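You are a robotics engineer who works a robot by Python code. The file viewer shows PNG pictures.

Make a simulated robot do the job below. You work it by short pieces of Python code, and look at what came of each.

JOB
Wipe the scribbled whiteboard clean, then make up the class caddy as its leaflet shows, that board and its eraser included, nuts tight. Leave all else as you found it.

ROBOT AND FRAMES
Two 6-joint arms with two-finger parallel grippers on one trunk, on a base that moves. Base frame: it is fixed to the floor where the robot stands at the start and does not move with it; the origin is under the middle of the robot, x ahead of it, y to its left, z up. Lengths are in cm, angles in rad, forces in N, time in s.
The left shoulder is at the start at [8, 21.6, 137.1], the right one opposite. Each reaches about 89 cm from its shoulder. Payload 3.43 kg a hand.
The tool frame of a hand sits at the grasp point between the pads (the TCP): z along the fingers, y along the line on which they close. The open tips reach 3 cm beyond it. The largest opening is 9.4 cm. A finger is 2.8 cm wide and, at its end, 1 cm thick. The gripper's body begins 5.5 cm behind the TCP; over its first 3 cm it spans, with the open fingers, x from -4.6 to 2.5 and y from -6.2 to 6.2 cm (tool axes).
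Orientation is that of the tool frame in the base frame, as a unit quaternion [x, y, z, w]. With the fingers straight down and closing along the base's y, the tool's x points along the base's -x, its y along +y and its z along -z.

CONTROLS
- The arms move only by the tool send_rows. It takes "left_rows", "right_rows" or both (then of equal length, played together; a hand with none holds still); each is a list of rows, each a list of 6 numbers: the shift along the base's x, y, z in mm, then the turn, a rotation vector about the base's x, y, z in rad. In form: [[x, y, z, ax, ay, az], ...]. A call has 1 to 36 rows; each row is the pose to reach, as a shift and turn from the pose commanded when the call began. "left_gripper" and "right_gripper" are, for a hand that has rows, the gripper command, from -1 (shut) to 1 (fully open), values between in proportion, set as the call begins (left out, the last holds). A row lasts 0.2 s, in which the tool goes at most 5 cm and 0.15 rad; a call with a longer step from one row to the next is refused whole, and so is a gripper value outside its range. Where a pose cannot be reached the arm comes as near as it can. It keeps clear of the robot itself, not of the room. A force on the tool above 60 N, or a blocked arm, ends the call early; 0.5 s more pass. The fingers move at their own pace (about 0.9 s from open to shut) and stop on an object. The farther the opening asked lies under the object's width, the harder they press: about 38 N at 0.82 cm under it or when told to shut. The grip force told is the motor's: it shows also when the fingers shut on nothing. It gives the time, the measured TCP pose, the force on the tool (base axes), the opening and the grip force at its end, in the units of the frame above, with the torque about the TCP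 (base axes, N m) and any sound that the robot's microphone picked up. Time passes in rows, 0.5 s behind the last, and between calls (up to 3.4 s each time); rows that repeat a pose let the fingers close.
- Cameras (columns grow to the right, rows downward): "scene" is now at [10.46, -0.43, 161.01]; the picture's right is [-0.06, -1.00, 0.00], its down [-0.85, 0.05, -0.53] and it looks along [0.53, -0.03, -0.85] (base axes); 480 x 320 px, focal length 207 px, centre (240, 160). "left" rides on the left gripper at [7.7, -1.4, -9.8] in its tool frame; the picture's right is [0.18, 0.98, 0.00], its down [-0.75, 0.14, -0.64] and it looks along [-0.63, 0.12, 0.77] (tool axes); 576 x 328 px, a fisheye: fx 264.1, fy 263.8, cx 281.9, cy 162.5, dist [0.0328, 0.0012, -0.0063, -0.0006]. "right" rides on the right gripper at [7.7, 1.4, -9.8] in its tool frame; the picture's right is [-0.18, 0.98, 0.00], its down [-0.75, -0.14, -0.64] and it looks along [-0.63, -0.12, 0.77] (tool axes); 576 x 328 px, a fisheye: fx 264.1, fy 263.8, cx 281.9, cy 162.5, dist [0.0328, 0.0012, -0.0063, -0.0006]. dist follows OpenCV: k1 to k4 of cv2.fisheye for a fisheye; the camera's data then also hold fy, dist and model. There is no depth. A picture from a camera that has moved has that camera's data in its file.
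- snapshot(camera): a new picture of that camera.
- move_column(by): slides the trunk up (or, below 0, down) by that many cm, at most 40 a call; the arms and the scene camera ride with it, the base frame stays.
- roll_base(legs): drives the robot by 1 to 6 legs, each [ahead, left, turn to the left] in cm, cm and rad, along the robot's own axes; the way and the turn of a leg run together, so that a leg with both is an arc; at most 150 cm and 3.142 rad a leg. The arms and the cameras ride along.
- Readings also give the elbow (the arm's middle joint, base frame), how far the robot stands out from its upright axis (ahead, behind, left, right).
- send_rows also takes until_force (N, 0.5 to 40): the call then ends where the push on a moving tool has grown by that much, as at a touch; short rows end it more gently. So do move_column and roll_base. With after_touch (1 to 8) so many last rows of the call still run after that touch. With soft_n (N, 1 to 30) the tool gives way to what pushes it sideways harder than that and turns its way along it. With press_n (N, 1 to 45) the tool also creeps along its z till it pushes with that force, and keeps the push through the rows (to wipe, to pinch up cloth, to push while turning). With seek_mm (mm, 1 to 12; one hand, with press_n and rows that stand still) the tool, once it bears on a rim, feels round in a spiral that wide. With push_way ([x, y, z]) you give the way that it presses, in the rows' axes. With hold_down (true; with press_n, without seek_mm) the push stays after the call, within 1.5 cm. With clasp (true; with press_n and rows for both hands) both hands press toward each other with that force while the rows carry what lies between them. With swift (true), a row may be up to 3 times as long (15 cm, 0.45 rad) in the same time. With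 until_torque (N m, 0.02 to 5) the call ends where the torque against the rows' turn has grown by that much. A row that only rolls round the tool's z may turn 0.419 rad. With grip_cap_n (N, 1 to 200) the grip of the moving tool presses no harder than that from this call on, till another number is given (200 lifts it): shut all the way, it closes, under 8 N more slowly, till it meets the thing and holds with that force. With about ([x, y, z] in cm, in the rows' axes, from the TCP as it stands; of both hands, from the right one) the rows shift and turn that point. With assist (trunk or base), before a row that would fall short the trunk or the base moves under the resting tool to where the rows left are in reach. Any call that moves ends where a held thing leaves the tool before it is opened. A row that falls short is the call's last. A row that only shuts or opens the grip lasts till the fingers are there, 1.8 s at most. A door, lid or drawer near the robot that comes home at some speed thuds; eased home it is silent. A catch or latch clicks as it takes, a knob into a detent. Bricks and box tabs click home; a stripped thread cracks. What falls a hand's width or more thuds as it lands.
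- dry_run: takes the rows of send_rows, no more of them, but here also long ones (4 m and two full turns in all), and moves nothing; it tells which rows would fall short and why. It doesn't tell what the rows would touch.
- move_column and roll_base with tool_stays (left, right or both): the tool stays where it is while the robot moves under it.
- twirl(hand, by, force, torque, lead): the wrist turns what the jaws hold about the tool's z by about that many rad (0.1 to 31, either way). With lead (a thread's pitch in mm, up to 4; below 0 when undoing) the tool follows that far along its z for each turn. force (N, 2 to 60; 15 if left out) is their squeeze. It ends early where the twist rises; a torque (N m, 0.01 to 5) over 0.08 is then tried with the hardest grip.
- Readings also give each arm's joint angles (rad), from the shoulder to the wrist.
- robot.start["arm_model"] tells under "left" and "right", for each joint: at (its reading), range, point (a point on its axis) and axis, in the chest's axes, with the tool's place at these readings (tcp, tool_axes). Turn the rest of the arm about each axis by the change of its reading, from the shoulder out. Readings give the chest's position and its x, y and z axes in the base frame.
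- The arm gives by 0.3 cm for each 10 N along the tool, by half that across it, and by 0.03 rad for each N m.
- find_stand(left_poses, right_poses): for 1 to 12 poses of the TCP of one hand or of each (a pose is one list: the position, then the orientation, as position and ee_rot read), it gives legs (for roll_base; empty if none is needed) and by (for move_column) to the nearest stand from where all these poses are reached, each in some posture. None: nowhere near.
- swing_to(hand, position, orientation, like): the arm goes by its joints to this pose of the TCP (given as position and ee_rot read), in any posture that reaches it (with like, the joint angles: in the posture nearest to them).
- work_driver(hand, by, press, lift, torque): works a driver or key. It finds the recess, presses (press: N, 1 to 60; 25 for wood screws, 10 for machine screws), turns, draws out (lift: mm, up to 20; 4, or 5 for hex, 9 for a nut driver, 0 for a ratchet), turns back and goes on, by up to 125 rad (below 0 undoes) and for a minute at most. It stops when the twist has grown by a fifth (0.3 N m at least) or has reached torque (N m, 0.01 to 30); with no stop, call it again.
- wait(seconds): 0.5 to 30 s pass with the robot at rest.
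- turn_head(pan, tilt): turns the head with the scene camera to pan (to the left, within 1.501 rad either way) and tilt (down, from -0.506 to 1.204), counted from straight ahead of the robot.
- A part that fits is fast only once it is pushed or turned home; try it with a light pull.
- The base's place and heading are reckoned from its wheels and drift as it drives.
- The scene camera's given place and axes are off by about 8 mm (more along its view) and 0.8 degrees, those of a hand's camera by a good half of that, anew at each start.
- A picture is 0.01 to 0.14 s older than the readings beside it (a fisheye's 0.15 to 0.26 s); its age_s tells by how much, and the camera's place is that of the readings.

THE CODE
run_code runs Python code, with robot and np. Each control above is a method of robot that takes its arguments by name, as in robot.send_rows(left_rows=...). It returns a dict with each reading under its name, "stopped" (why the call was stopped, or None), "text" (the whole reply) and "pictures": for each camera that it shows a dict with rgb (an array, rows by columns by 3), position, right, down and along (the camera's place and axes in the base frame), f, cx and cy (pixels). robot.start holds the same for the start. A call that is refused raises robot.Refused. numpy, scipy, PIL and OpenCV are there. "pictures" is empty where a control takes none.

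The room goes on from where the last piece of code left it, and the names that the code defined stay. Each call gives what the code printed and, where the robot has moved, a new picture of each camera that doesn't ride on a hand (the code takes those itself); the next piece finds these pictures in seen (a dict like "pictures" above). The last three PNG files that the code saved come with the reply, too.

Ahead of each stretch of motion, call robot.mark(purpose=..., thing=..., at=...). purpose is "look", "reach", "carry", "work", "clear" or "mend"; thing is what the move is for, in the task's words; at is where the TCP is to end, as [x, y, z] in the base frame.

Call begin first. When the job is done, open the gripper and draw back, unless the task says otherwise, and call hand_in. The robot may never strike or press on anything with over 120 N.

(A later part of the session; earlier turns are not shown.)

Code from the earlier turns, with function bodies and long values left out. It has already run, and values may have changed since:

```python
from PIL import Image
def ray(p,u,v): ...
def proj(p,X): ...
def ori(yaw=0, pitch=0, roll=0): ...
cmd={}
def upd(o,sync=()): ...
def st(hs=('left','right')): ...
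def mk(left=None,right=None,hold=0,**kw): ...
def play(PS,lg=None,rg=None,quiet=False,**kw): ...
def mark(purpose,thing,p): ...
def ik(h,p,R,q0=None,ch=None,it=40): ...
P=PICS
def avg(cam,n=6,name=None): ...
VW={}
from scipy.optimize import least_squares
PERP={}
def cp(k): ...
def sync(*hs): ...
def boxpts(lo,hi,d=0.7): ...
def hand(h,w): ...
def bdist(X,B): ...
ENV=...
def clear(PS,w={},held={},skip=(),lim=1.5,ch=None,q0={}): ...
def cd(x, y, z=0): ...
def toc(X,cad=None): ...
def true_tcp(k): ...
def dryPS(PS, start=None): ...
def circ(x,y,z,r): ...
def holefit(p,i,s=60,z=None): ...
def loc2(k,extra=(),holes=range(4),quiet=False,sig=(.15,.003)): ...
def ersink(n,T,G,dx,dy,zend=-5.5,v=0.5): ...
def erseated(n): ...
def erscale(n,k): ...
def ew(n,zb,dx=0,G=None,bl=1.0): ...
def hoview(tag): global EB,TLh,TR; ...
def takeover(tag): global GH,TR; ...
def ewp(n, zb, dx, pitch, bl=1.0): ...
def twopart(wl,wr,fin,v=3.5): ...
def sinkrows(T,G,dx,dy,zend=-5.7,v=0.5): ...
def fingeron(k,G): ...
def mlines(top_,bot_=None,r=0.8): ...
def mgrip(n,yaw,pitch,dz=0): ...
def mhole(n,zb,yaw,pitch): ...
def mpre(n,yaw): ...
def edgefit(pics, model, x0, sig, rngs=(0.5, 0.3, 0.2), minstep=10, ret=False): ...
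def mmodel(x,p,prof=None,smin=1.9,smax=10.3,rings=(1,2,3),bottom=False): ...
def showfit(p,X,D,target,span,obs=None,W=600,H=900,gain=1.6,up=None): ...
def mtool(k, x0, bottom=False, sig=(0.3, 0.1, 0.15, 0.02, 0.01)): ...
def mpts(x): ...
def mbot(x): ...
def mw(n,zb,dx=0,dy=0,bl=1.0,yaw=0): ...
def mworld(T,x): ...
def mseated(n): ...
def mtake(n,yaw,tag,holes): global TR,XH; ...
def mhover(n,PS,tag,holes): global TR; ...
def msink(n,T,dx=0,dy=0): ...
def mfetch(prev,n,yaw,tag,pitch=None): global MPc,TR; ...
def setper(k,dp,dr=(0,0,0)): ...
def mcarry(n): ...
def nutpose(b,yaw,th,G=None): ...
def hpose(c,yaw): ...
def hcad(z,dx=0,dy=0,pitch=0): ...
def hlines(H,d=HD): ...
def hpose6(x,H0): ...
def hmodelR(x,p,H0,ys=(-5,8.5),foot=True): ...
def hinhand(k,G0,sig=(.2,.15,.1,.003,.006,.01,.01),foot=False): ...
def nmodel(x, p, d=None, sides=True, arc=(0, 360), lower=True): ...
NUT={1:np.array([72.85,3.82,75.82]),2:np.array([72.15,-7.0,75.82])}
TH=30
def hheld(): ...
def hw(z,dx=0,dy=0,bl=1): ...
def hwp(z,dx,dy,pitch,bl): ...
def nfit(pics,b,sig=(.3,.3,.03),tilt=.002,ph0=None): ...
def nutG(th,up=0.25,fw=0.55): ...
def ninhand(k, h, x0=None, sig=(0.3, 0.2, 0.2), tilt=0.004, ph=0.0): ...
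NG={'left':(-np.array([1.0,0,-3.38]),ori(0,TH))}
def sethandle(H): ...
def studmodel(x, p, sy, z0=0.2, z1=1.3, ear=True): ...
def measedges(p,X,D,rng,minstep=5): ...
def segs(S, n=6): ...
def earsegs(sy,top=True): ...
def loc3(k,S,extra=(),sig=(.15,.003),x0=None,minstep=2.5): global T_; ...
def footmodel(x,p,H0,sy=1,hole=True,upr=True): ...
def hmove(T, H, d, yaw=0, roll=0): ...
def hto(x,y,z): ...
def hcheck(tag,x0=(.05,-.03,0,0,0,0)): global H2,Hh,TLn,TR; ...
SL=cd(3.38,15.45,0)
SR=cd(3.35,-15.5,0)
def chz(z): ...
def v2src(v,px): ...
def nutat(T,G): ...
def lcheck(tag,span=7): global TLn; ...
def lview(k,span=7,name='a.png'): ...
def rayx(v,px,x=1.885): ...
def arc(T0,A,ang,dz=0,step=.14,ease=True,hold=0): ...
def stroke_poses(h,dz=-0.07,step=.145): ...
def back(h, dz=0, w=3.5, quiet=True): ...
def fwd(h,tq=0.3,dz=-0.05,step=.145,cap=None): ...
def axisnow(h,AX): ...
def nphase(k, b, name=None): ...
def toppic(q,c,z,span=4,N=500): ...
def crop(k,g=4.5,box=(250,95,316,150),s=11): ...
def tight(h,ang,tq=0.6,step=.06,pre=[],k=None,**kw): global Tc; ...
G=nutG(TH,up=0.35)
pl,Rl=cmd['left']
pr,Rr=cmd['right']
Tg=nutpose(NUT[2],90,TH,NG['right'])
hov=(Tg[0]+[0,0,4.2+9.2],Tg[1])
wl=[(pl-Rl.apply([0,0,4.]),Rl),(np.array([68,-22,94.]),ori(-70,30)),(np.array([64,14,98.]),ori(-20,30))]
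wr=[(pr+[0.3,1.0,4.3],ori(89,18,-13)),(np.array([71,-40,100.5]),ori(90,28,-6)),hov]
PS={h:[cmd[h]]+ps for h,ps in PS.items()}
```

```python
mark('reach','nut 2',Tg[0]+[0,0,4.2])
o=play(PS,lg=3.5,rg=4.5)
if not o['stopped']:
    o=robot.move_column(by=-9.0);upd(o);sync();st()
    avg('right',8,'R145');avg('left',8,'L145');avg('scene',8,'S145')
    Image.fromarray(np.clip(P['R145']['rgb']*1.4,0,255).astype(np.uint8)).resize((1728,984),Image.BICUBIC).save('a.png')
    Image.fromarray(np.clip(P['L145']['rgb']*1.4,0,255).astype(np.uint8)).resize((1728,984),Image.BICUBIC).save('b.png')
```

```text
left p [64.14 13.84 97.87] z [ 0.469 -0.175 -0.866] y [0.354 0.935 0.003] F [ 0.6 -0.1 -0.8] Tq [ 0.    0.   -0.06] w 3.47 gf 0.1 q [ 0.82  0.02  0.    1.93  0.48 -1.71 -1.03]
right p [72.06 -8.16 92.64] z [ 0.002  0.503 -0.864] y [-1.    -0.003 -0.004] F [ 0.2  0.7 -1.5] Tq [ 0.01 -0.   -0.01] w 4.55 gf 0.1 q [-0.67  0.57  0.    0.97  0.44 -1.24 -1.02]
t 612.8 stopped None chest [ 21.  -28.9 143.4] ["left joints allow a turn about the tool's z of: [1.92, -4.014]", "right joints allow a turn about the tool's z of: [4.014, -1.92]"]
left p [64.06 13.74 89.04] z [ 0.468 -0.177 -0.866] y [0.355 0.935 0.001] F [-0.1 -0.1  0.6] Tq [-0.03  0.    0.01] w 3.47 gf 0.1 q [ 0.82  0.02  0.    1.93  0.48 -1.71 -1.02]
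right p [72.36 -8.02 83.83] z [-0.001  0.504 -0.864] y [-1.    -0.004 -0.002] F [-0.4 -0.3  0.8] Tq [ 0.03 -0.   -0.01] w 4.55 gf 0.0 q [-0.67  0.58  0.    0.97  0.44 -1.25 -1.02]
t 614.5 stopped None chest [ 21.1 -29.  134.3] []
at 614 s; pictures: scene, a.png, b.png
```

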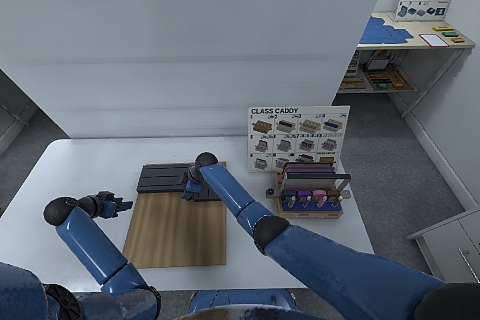

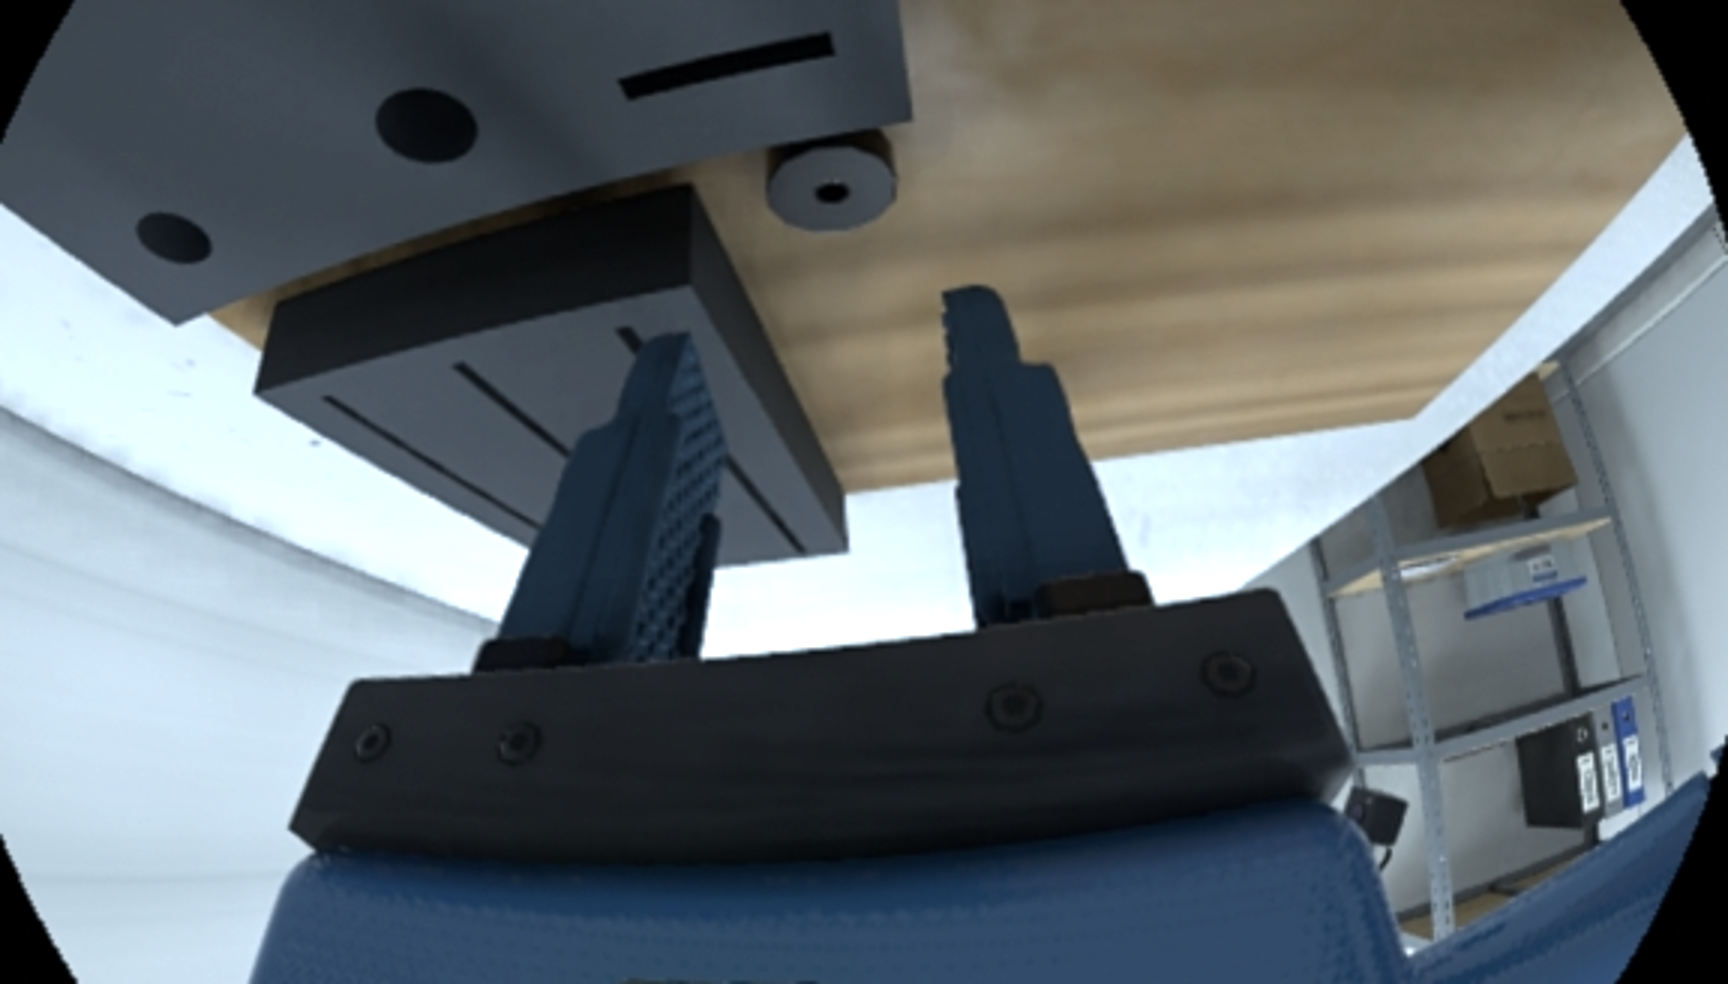

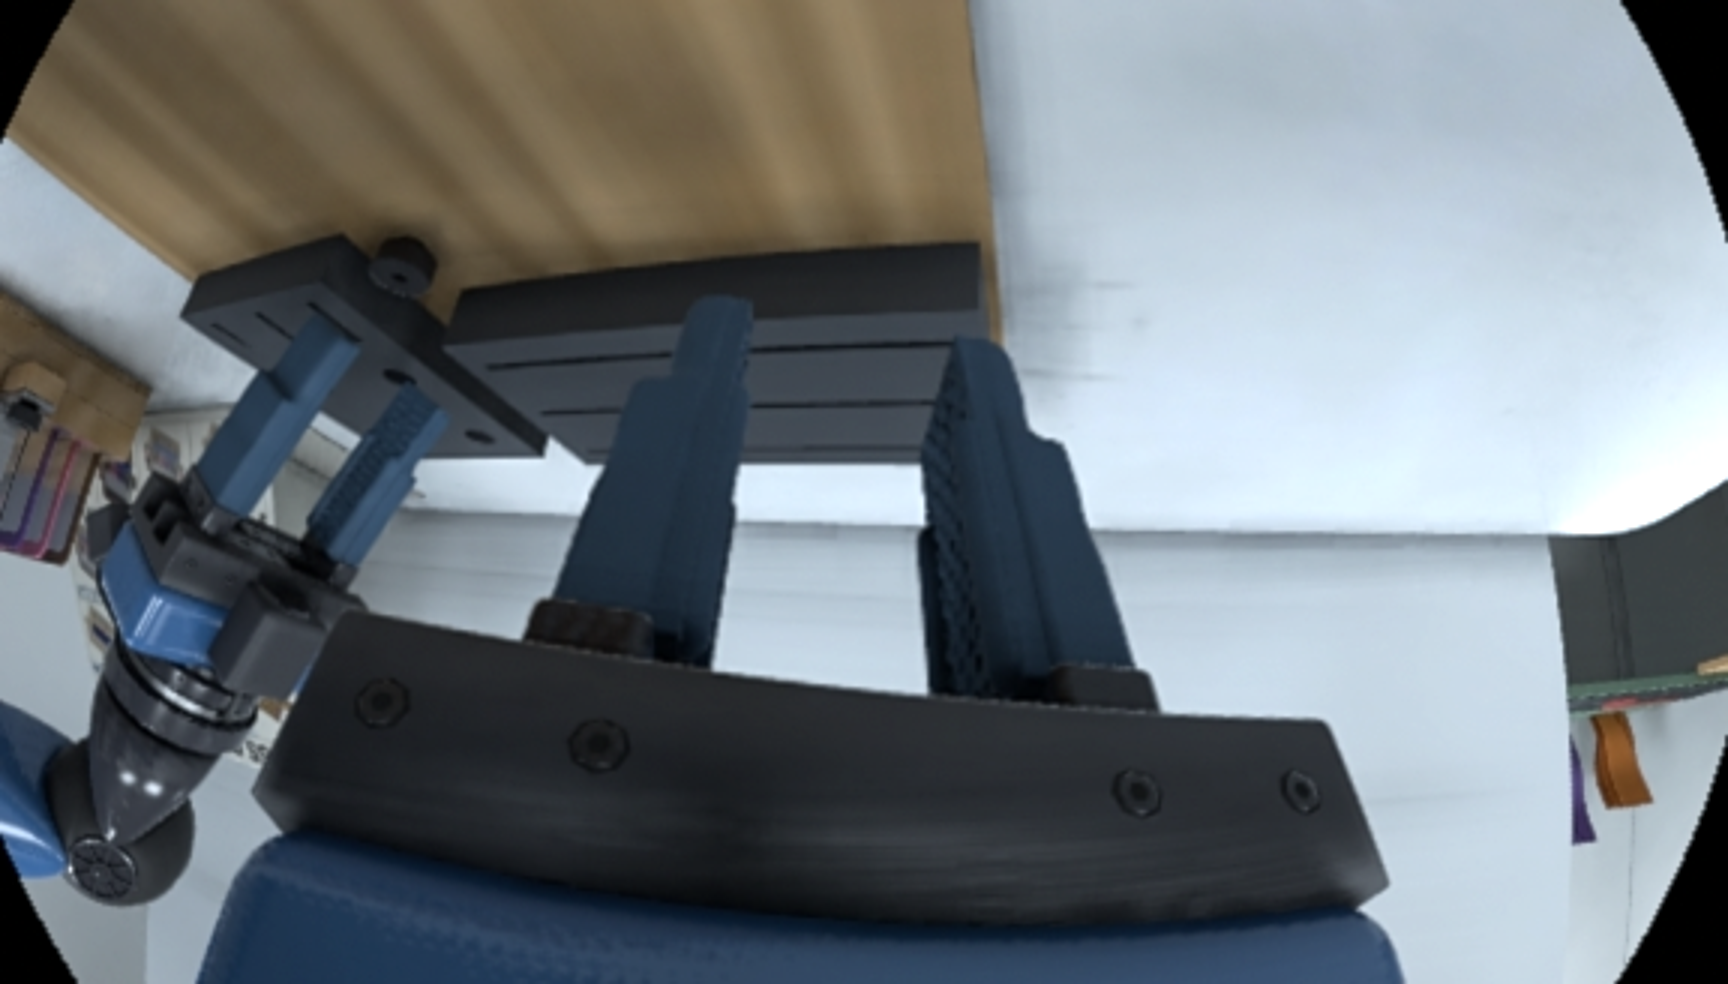

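```python
PERP['R145']=np.zeros(6);PERP['L145']=np.zeros(6);q=cp('R145');T=true_tcp('R145');print(T[0],T[1].apply([0,0,1]),T[1].apply([0,1,0]))
def onz(q,uv,z):
    d=ray(q,uv) if 'ray' in globals() else None
    return d
print([n for n in ('ray','unproj','hit','onplane','backp','pix2') if n in globals()])
def gz(q,uv,z,x0):
    r=least_squares(lambda x:proj(q,np.r_[x,z])[0]-np.array(uv),np.array(x0,float));return np.r_[r.x,z]
f3=lambda a:(np.array(a)+.5)/3-.5
b=gz(q,f3((832,191)),75.82+1.58,(72,-7));print('nut top',b.round(2))
print('mrack corner',gz(q,f3((912,120)),78.5,(70,-9)).round(2),'far',gz(q,f3((177,324)),78.5,(88,-9)).round(2))
print('brack top corner',gz(q,f3((692,285)),78.8,(75,-7)).round(2),'bottom',gz(q,f3((692,184)),75.8,(75,-7)).round(2),'left top',gz(q,f3((847,551)),78.8,(75,15)).round(2))
xs=nfit([q],np.r_[b[:2],75.82],sig=(.3,.3,.03))
xs2=nfit([q],np.r_[b[:2],75.82],sig=(.5,.5,.5),ph0=xs[0][5])
showfit(q,*nmodel(xs[0],q),xs[0][:3]+[0,0,1],5.5,W=900,H=800,gain=2,up=np.array([0,0,1.])).save('a.png')
ql=cp('L145');print('left: nut top',gz(ql,f3((401,276)),75.82+1.58,(72,-7)).round(2))
D=hand('right',4.55);X=T[0]+T[1].apply([(sx*1.35,sy*(2.275+t),3) for sx in (1,-1) for sy in (1,-1) for t in (0,1)])
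showfit(ql,np.r_[X,nmodel(xs[0],ql)[0]],None,np.array([72,-7.5,79.]),14,W=1100,H=1100,gain=2,up=np.array([0,0,1.])).save('b.png')
```

```text
[72.235 -8.085 83.732] [-0.002  0.502 -0.865] [-1.    -0.008 -0.002]
['ray', 'onplane']
nut top [71.7  -7.38 77.4 ]
mrack corner [ 69.97 -10.13  78.5 ] far [87.39 -9.95 78.5 ]
brack top corner [74.84 -6.84 78.8 ] bottom [74.94 -6.7  75.8 ] left top [74.71 14.62 78.8 ]
edges [75] med 0.35
[71.713 -7.311 75.789 -0.001  0.    -0.127] [0.008 0.031 0.026 0.002 0.002 0.015] phase 22.7
edges [74] med 0.39
[71.713 -7.321 75.788 -0.001  0.     0.301] [0.008 0.033 0.026 0.002 0.002 0.015] phase 17.3
edges [75] med 0.23
[71.731 -7.109 75.607 -0.001  0.    -0.166] [0.009 0.057 0.05  0.002 0.002 0.013] phase 20.5
left: nut top [71.52 -6.93 77.4 ]
at 614 s; pictures: a.png, b.png
```

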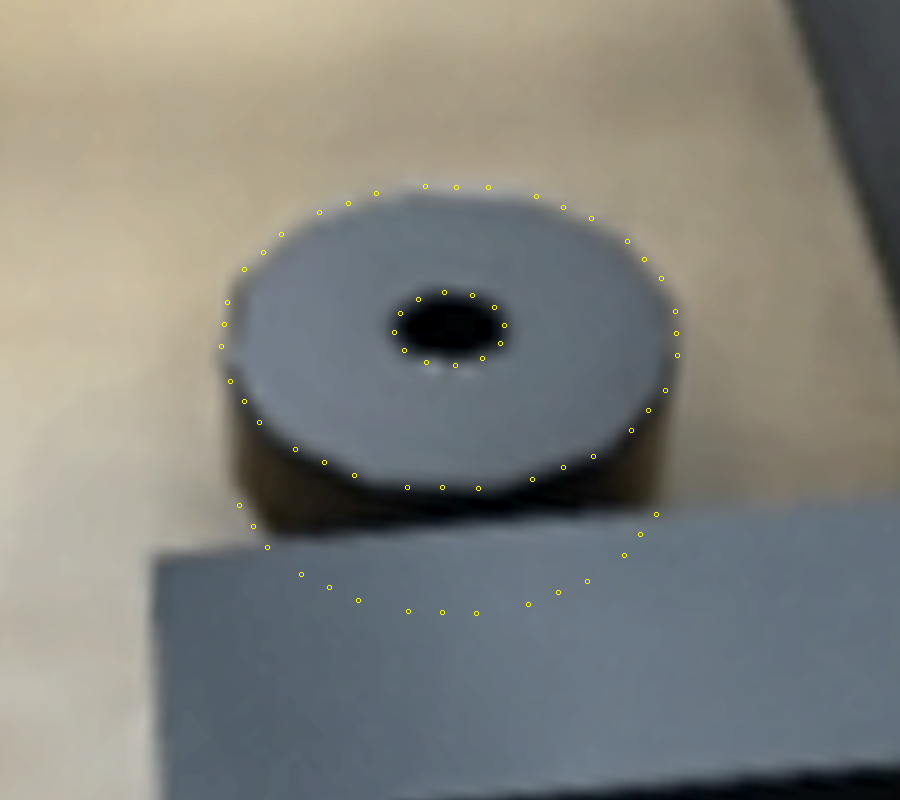

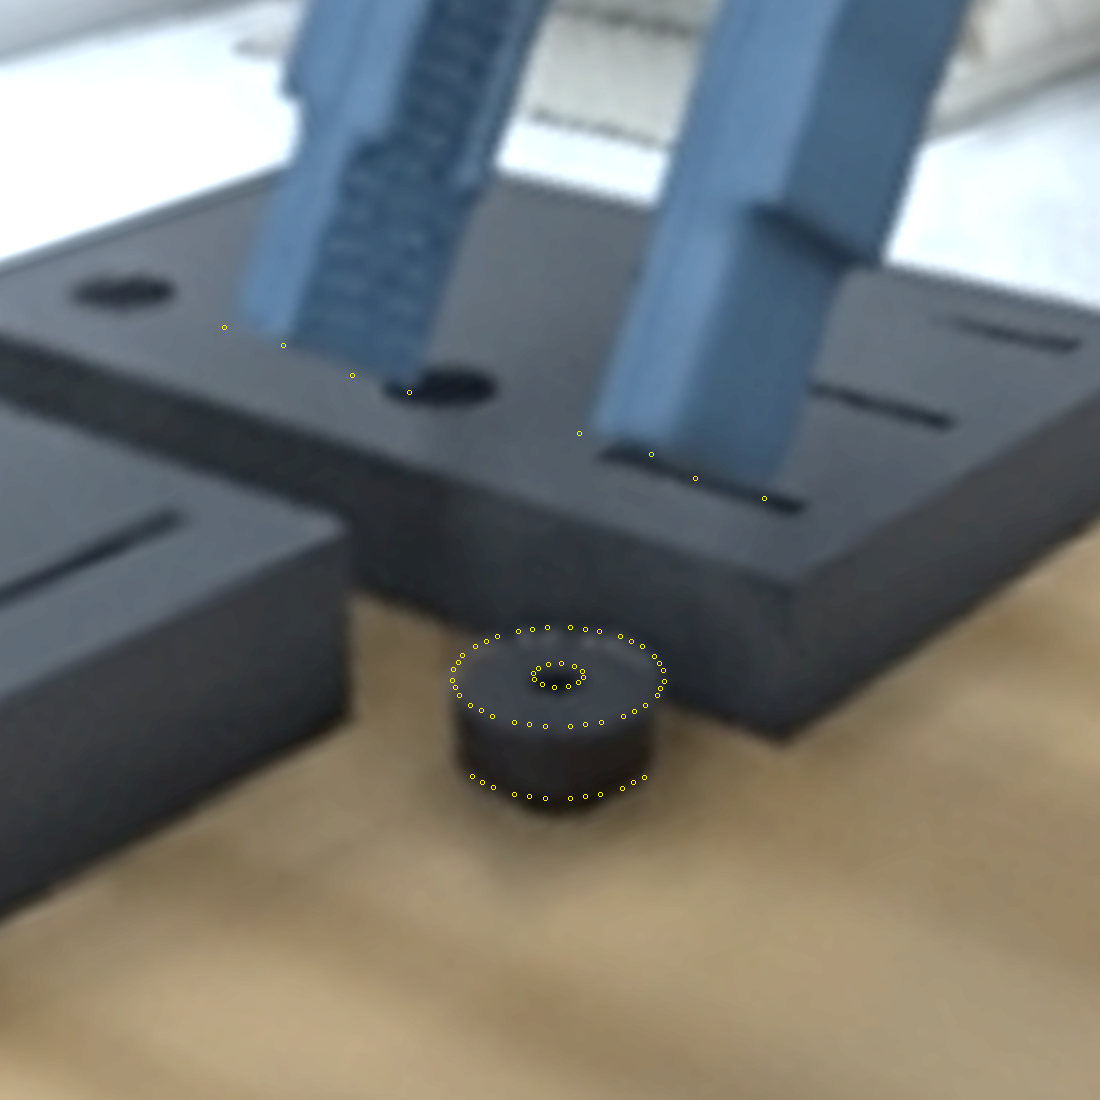

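```python
cmd['right']=T;b2=np.array([71.73,-7.12,75.62])
Tg=nutpose(b2,90,TH,NG['right'])
PS=mk(None,[(Tg[0]+[0,0,3.2],Tg[1]),Tg],v=1.0,blend=.5)
mark('reach','nut 2',Tg[0]);o=play(PS,rg=3.4,until_force=4)
avg('right',8,'R146');avg('left',8,'L146');PERP['R146']=np.zeros(6);PERP['L146']=np.zeros(6)
x,im=ninhand('R146','right',np.r_[-NG['right'][0],0,0,0],sig=(.3,.2,.2),ph=np.radians(20.5));im.save('a.png')
showfit(cp('L146'),np.zeros((0,3))+[72,-7,76],None,np.array([72,-7.5,78.]),12,W=1100,H=1000,gain=2,up=np.array([0,0,1.])).save('b.png')
```

```text
right p [71.68 -8.03 79.39] z [-0.     0.502 -0.865] y [-1.     0.     0.001] F [-0.5 -0.9  1. ] Tq [-0.02  0.02  0.01] w 3.46 gf 0.0 q [-0.67  0.6   0.    0.78  0.47 -1.1  -1.08]
t 616.8 stopped None chest [ 21.1 -29.  134.3] ["right joints allow a turn about the tool's z of: [4.014, -1.92]"]
edges [31] med 0.67
nut in hand [ 0.565  0.021 -3.691  0.     0.     0.497] [0.1   0.016 0.065 0.004 0.004 0.019] plan [ 0.88 -0.   -3.52]
at 617 s; pictures: scene, a.png, b.png
```

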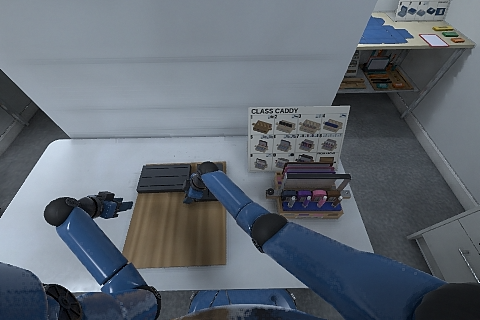

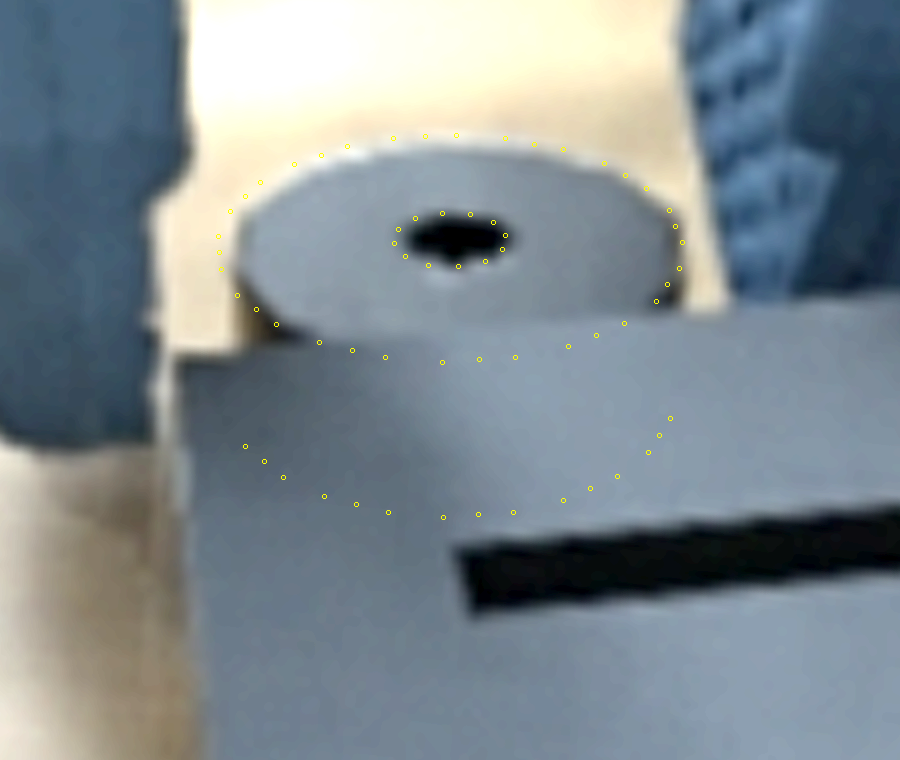

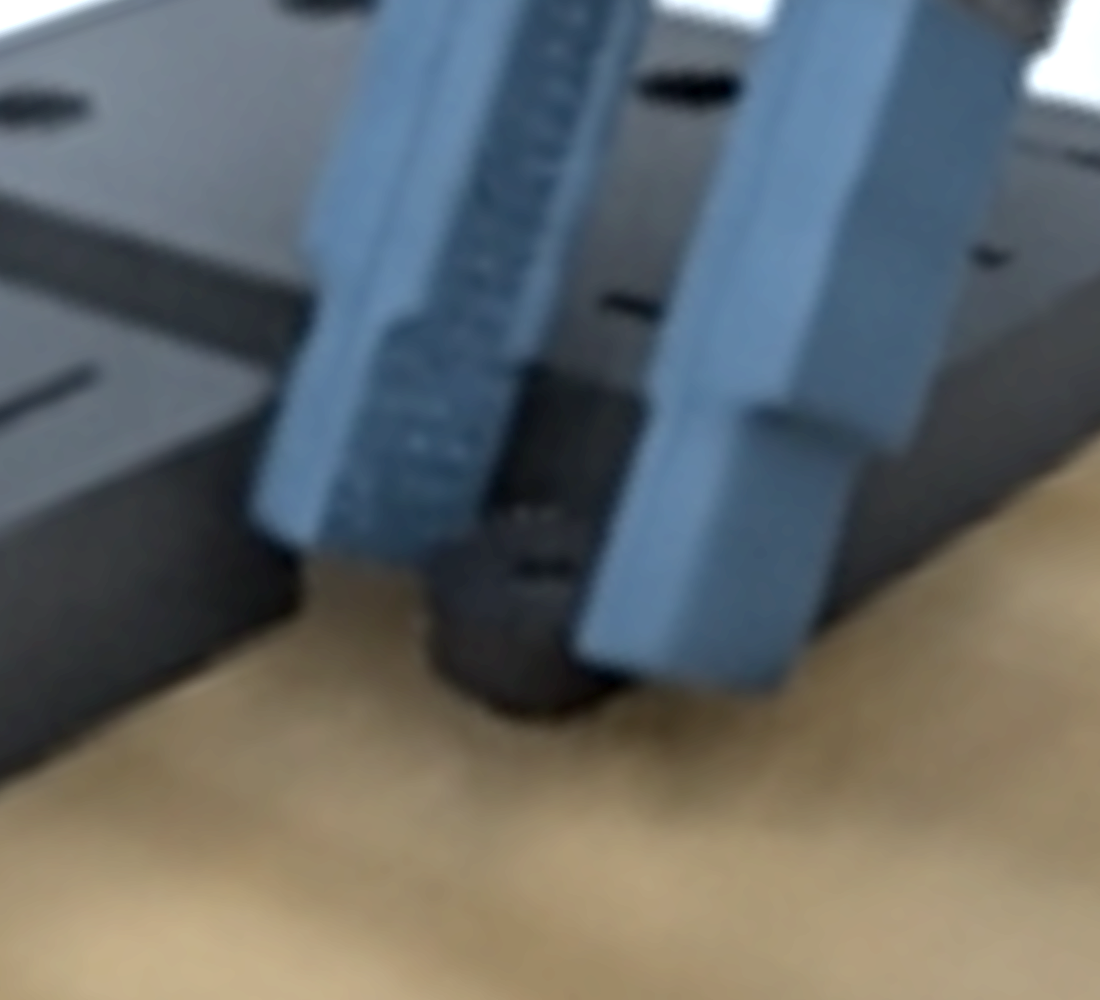

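```python
p,R=cmd['right'];T1=(p+[0,0,-0.25],R)
mark('reach','nut 2',T1[0]);o=play({'right':[T1]},quiet=True);o=play({'right':[T1]},rg=0)
avg('right',8,'R147');avg('left',8,'L147');PERP['R147']=np.zeros(6);PERP['L147']=np.zeros(6)
x,im=ninhand('R147','right',np.r_[0.95,0,-3.65,0,0,0],sig=(.1,.2,.2),ph=np.radians(20.5));im.save('a.png')
showfit(cp('L147'),np.zeros((0,3))+[72,-7,76],None,np.array([72,-7.5,78.]),12,W=1100,H=1000,gain=2,up=np.array([0,0,1.])).save('b.png')
```

```text
right p [71.77 -7.88 79.04] z [ 0.002  0.503 -0.864] y [-1.     0.003 -0.001] F [-0.3 -0.3  0.7] Tq [ 0.02  0.04 -0.01] w 2.63 gf 37.9 q [-0.67  0.6   0.    0.77  0.47 -1.09 -1.08]
t 617.9 stopped None chest [ 21.1 -29.  134.3] ['left_mean force: [0.16, 0.24, -0.12]', 'right_mean force: [0.2, 0.04, 1.32]', "right joints allow a turn about the tool's z of: [4.014, -1.92]"]
edges [43] med 0.33
nut in hand [ 0.9   -0.056 -3.432  0.    -0.001  0.474] [0.068 0.014 0.035 0.004 0.004 0.014] plan [ 0.88 -0.   -3.52]
at 618 s; pictures: scene, a.png, b.png
```

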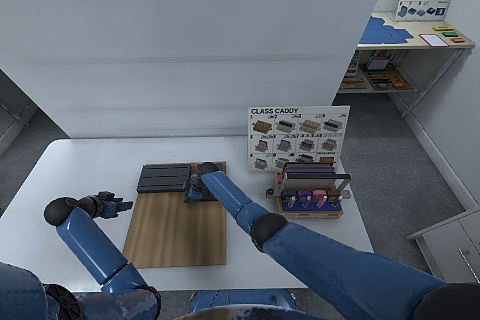

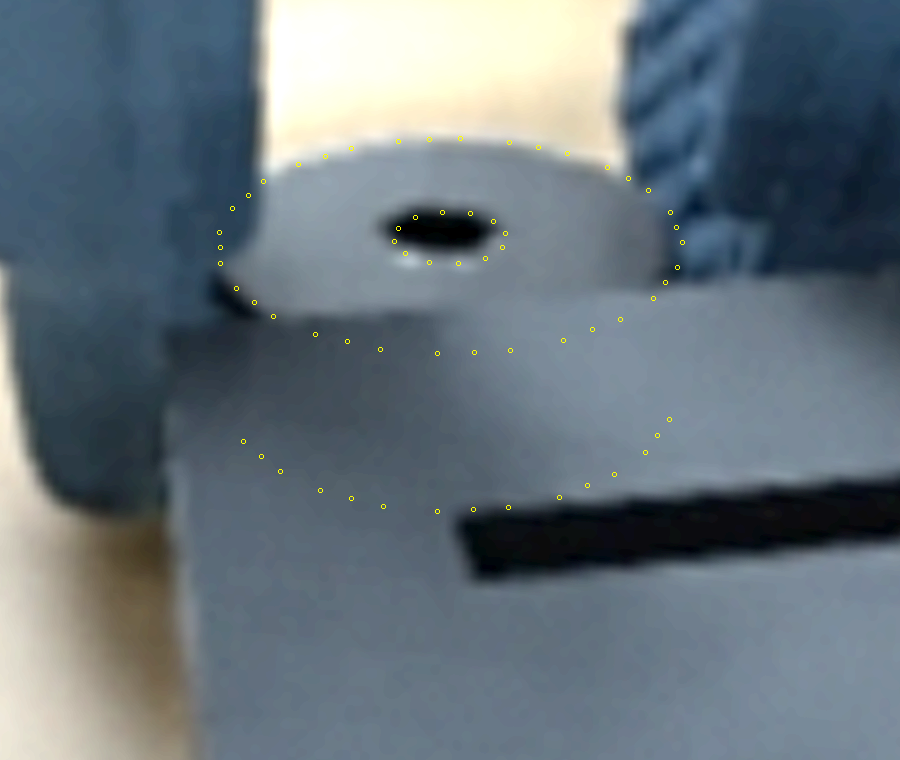

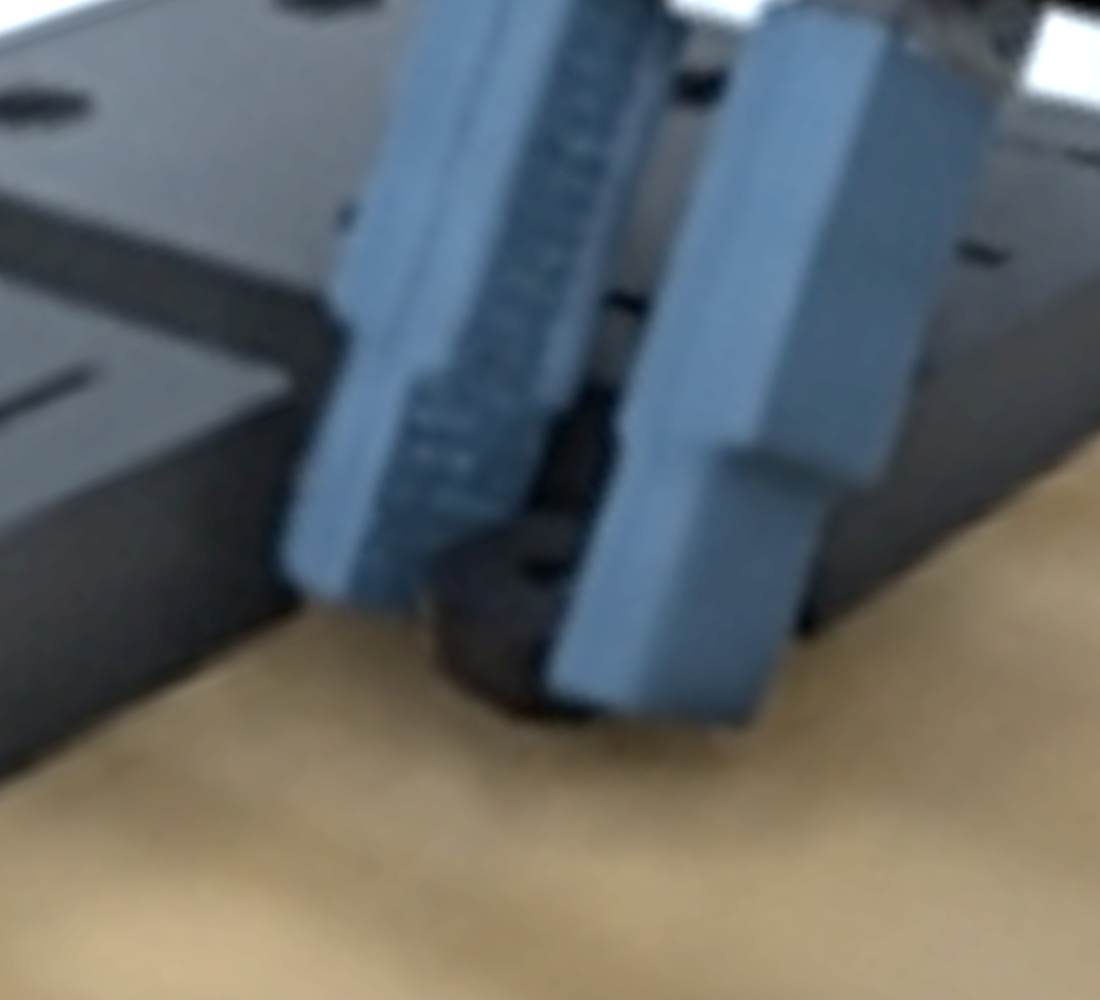

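```python
NG['right']=(np.array([-0.92,0.03,3.45]),NG['right'][1])
sync('right');p,R=cmd['right'];off=np.array([0.3,0.15,0.05]);YR=128
Th=nutpose(SR+[0,0,2.9]-off,YR,TH,NG['right'])
wr=[(p+[0,0,6.5],R),(np.array([64,-28,93.]),ori(90,26,-10)),(np.array([61,-55,96.5]),ori(90,20,-30)),(np.array([65,-76,94.]),ori(105,27,-18)),(Th[0]+[0,-0.8,2.2],ori(YR-3,TH,-2)),Th]
PS=mk(None,wr,v=4.5,blend=4)
nutpts=NG['right'][1].inv().apply(-NG['right'][0]+boxpts((-1.3,-1.3,0),(1.3,1.3,1.6),.5))
clear(PS,held={'right':nutpts},lim=3);ok=dryPS(PS)
q=None
for p_,R_ in PS['right'][::2]:
    q,e,m,j=ik('right',p_,R_,q);print(p_.round(1),q.round(2))
```

```text
24 rows; near: {('right', 'fing', 'table'): (2.26, 0), ('right', 'fing', 'tray'): (1.61, 0), ('right', 'fing', 'mrack'): (1.18, 0), ('right', 'fing', 'brack'): (1.2, 0), ('right', 'held', 'table'): (2.08, 0), ('right', 'held', 'tray'): (1.43, 0), ('right', 'held', 'mrack'): (1.27, 0), ('right', 'held', 'brack'): (2.2, 0), ('right', 'fing', 'cmgrey'): (2.95, 11), ('right', 'held', 'cmgrey'): (2.35, 11), ('right', 'held', 'cmpurple'): (2.87, 13), ('right', 'fing', 'cmpink'): (2.76, 14), ('right', 'held', 'cmbrown'): (1.38, 15), ('right', 'held', 'cmpink'): (1.97, 14), ('right', 'fing', 'cmbrown'): (1.62, 15), ('right', 'fing', 'HupR'): (1.44, 23), ('right', 'fing', 'Hbar'): (2.37, 16), ('right', 'held', 'HupR'): (2.36, 16), ('right', 'fing', 'earR'): (1.28, 23), ('right', 'fing', 'brown'): (2.17, 23), ('right', 'held', 'earR'): (1.1, 23), ('right', 'fing', 'HfR'): (2.69, 23), ('right', 'hump', 'HupR'): (2.62, 23), ('right', 'hump', 'Hbar'): (2.85, 23), ('right', 'held', 'brown'): (2.92, 23), ('right', 'held', 'HfR'): (2.51, 23)} | IK trouble: [('right', 15, 0.0, -0.04, 5), ('right', 16, 0.0, -0.1, 5), ('right', 17, 0.0, -0.13, 5), ('right',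 18, 0.0, -0.16, 5)] | q end {'right': [0.54, 0.66, 0.0, 0.95, 0.19, -2.1, -2.75]}
dry: right hand would fall short: row 16, 17, 18, 19, 20, 21, 22, 23, 24 (row 16: joint 5 at its end (1 is at the shoulder); short by 2.2 cm and 0.052 rad; the last pose is in reach with the trunk moved by 5.0 cm; with assist the robot looks for a place from which the rows are in reach)
[71.8 -8.  80.7] [-0.67  0.59  0.    0.86  0.46 -1.15 -1.05]
[ 70.5 -11.3  86.8] [-0.65  0.44  0.    1.29  0.4  -1.41 -0.94]
[ 67.4 -19.1  89.7] [-0.57  0.24  0.    1.7   0.36 -1.58 -0.94]
[ 64.5 -27.   92.5] [-0.45  0.07  0.    2.01  0.34 -1.71 -1.  ]
[ 63.1 -35.7  94. ] [-0.26 -0.07  0.    2.21  0.33 -1.75 -1.16]
[ 62.2 -44.5  95.1] [ 0.01 -0.17  0.    2.33  0.38 -1.75 -1.39]
[ 61.3 -53.3  96.2] [ 0.34 -0.2   0.    2.38  0.48 -1.76 -1.65]
[ 62.3 -62.   95.7] [ 0.61 -0.01  0.    2.17  0.63 -1.96 -1.9 ]
[ 64.  -70.7  94.6] [ 0.75  0.24  0.    1.83  0.65 -2.11 -2.13]
[ 66.2 -75.3  92.9] [ 0.74  0.44  0.    1.48  0.53 -2.17 -2.37]
[ 68.3 -74.9  91.2] [ 0.65  0.56  0.    1.24  0.37 -2.18 -2.56]
[ 70.  -74.   88.8] [ 0.56  0.65  0.    1.    0.22 -2.13 -2.72]
at 618 s; pictures: scene
```

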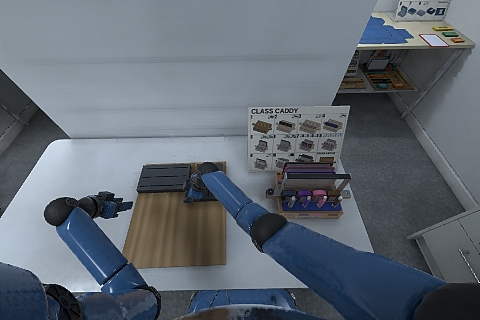

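```python
for z in (146,144,142,140,138):
    row=[]
    for yaw in (135,128,120,110,100,90,60,30,10):
        q=np.array([0.55,0.5,0,1.0,.3,-1.8,-2.75+np.radians(128-yaw)*.85]);q,e,m,j=ik('right',*nutpose(SR+[0,0,.5],yaw,TH,NG['right']),q,chz(z),it=100);row.append(f"{yaw}:{e:.1f}/q4 {q[3]:.2f}/q6 {q[5]:.2f}")
    print(z,' | '.join(row))
```

```text
146 135:3.7/q4 0.20/q6 -1.52 | 128:3.4/q4 0.20/q6 -1.50 | 120:3.0/q4 0.20/q6 -1.49 | 110:2.5/q4 0.17/q6 -1.44 | 100:1.0/q4 -0.01/q6 -1.31 | 90:0.0/q4 0.39/q6 -1.45 | 60:0.0/q4 0.93/q6 -1.46 | 30:0.0/q4 1.22/q6 -1.28 | 10:0.0/q4 1.35/q6 -1.12
144 135:2.7/q4 0.20/q6 -1.55 | 128:2.6/q4 0.18/q6 -1.53 | 120:1.8/q4 0.07/q6 -1.46 | 110:0.8/q4 0.28/q6 -1.52 | 100:0.0/q4 0.42/q6 -1.55 | 90:0.0/q4 0.64/q6 -1.59 | 60:0.0/q4 1.03/q6 -1.53 | 30:0.0/q4 1.30/q6 -1.34 | 10:0.0/q4 1.43/q6 -1.18
142 135:1.4/q4 0.07/q6 -1.52 | 128:0.8/q4 0.48/q6 -1.71 | 120:0.2/q4 0.16/q6 -1.52 | 110:0.0/q4 0.47/q6 -1.65 | 100:0.0/q4 0.64/q6 -1.68 | 90:0.0/q4 0.78/q6 -1.69 | 60:0.0/q4 1.12/q6 -1.59 | 30:0.0/q4 1.38/q6 -1.40 | 10:0.0/q4 1.50/q6 -1.24
140 135:0.0/q4 0.26/q6 -1.65 | 128:0.0/q4 0.42/q6 -1.71 | 120:0.0/q4 0.54/q6 -1.75 | 110:0.0/q4 0.66/q6 -1.77 | 100:0.0/q4 0.78/q6 -1.78 | 90:0.0/q4 0.89/q6 -1.77 | 60:0.0/q4 1.20/q6 -1.65 | 30:0.0/q4 1.45/q6 -1.45 | 10:0.0/q4 1.57/q6 -1.30
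138 135:0.0/q4 0.57/q6 -1.84 | 128:0.0/q4 0.63/q6 -1.85 | 120:0.0/q4 0.69/q6 -1.86 | 110:0.0/q4 0.79/q6 -1.86 | 100:0.0/q4 0.89/q6 -1.85 | 90:0.0/q4 0.99/q6 -1.83 | 60:0.0/q4 1.27/q6 -1.71 | 30:0.0/q4 1.52/q6 -1.51 | 10:0.0/q4 1.63/q6 -1.36
at 618 s; pictures: none, as the robot has not moved
```

```python
mark('carry','nut 2',Th[0])
o=robot.move_column(by=4.7);upd(o);sync();st(('right',))
avg('right',8,'R148');PERP['R148']=np.zeros(6)
x,im=ninhand('R148','right',np.r_[0.92,0,-3.45,0,0,0],sig=(.1,.2,.2),tilt=.03,ph=0.47);im.save('a.png')
p,R=cmd['right'];YR=112
Th=nutpose(SR+[0,0,2.9]-off,YR,TH,NG['right'])
wr=[(p+[-0.5,-1,3],R),(np.array([63,-28,93.]),ori(90,26,-10)),(np.array([59.5,-55,96.5]),ori(90,18,-30)),(np.array([61,-73,95.5]),ori(92,22,-28)),(Th[0]+[-2.5,-2,1.8],ori(YR-8,28,-8)),Th]
PS=mk(None,wr,v=4.5,blend=4)
clear(PS,held={'right':nutpts},lim=2.5);ok=dryPS(PS)
q=None
for p_,R_ in PS['right'][::2]:
    q,e,m,j=ik('right',p_,R_,q);print(p_.round(1),q.round(2))
```

```text
right p [71.71 -7.95 83.65] z [ 0.     0.502 -0.865] y [-1.     0.002  0.001] F [ 0.6 -0.4 -0.7] Tq [-0.02 -0.04 -0.02] w 2.63 gf 37.8 q [-0.67  0.61  0.    0.77  0.47 -1.09 -1.08]
t 619.1 stopped None chest [ 21.2 -28.9 138.9] []
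edges [66] med 0.3
nut in hand [ 0.862 -0.057 -3.377 -0.025  0.014  0.425] [0.069 0.02  0.035 0.01  0.008 0.008] plan [ 0.88 -0.   -3.52]
24 rows; near: {('right', 'fing', 'earR'): (1.28, 23), ('right', 'held', 'earR'): (1.1, 23), ('right', 'fing', 'HupR'): (1.73, 23)} | IK trouble: [] | q end {'right': [0.59, 0.63, 0.0, 0.86, 0.29, -1.92, -2.54]}
dry: every row is in reach
[71.6 -8.4 85.1] [-0.67  0.56  0.    0.89  0.46 -1.16 -1.05]
[ 68.9 -14.4  88.5] [-0.62  0.34  0.    1.37  0.39 -1.37 -0.98]
[ 65.6 -22.   91. ] [-0.54  0.13  0.    1.74  0.35 -1.51 -0.99]
[ 62.8 -29.8  93.2] [-0.41 -0.05  0.    2.01  0.32 -1.6  -1.07]
[ 61.7 -38.3  94.3] [-0.2  -0.19  0.    2.18  0.32 -1.6  -1.26]
[ 60.6 -46.8  95.4] [ 0.08 -0.28  0.    2.28  0.37 -1.59 -1.52]
[ 59.7 -55.3  96.3] [ 0.42 -0.3   0.    2.3   0.48 -1.62 -1.82]
[ 60.2 -63.9  96. ] [ 0.7  -0.13  0.    2.14  0.6  -1.79 -2.02]
[ 61.6 -72.3  94.9] [ 0.85  0.07  0.    1.88  0.64 -1.86 -2.17]
[ 64.1 -74.3  92.5] [ 0.79  0.26  0.    1.59  0.55 -1.96 -2.28]
[ 66.8 -75.1  89.9] [ 0.71  0.45  0.    1.24  0.43 -1.98 -2.4 ]
[ 69.3 -74.   87.9] [ 0.61  0.59  0.    0.93  0.31 -1.94 -2.52]
at 619 s; pictures: scene, a.png
```

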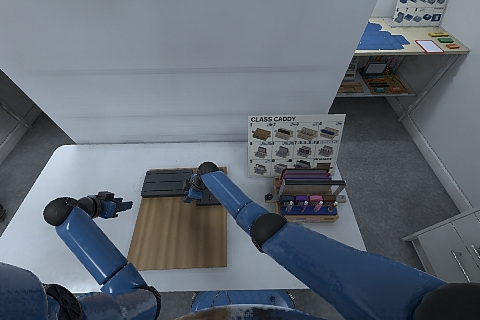

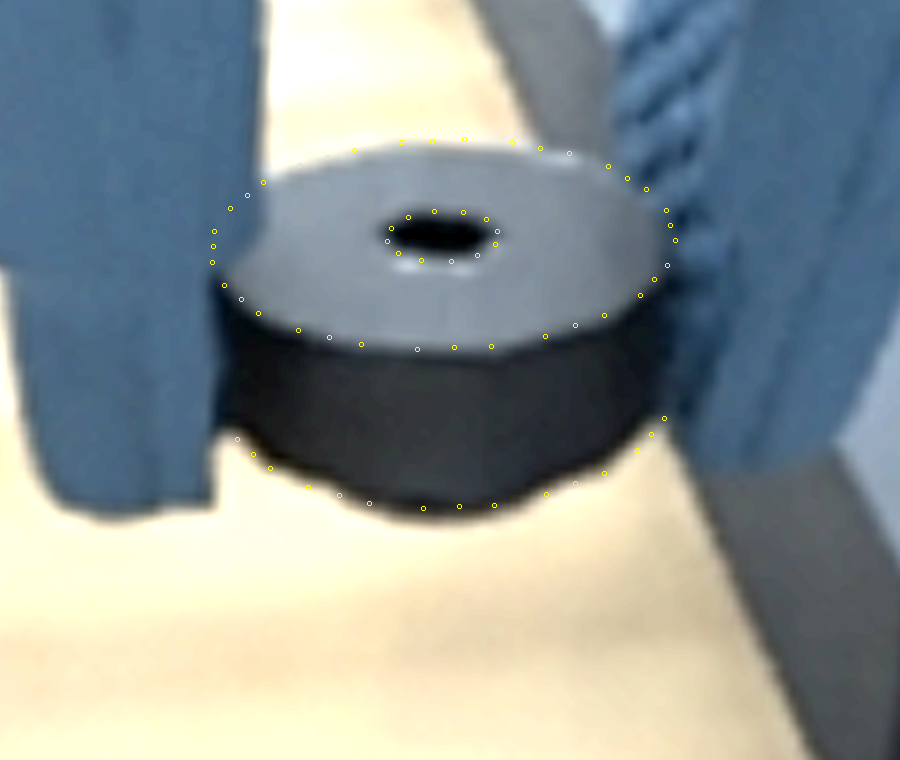

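```python
mark('carry','nut 2',Th[0]);o=play(PS)
avg('right',10,'R149');setper('R149',off);q=cp('R149')
Image.fromarray(np.clip(P['R149']['rgb']*1.4,0,255).astype(np.uint8)).resize((1728,984),Image.BICUBIC).save('b.png')
EM=np.r_[segs(earsegs(-1))[0],circ(3.35,-15.5,.33,.29)[::2],circ(3.35,-15.5,1.55,.29)[::2]]
showfit(q,EM,None,cd(3.35,-15.5,1.0),8,W=1200,H=1200,gain=1.8,up=np.array([0,0,1.])).save('a.png');v=VW[None]
```

```text
right p [ 69.59 -73.74  87.45] z [-0.187  0.459 -0.869] y [-0.927 -0.375  0.001] F [-0.1 -0.1 -1. ] Tq [-0.01  0.05 -0.02] w 2.63 gf 38.1 q [ 0.6   0.61  0.    0.88  0.29 -1.93 -2.54]
t 624.4 stopped None chest [ 21.  -29.1 138.9] ["right joints allow a turn about the tool's z of: [5.411, -0.349]"]
at 624 s; pictures: scene, b.png, a.png
```

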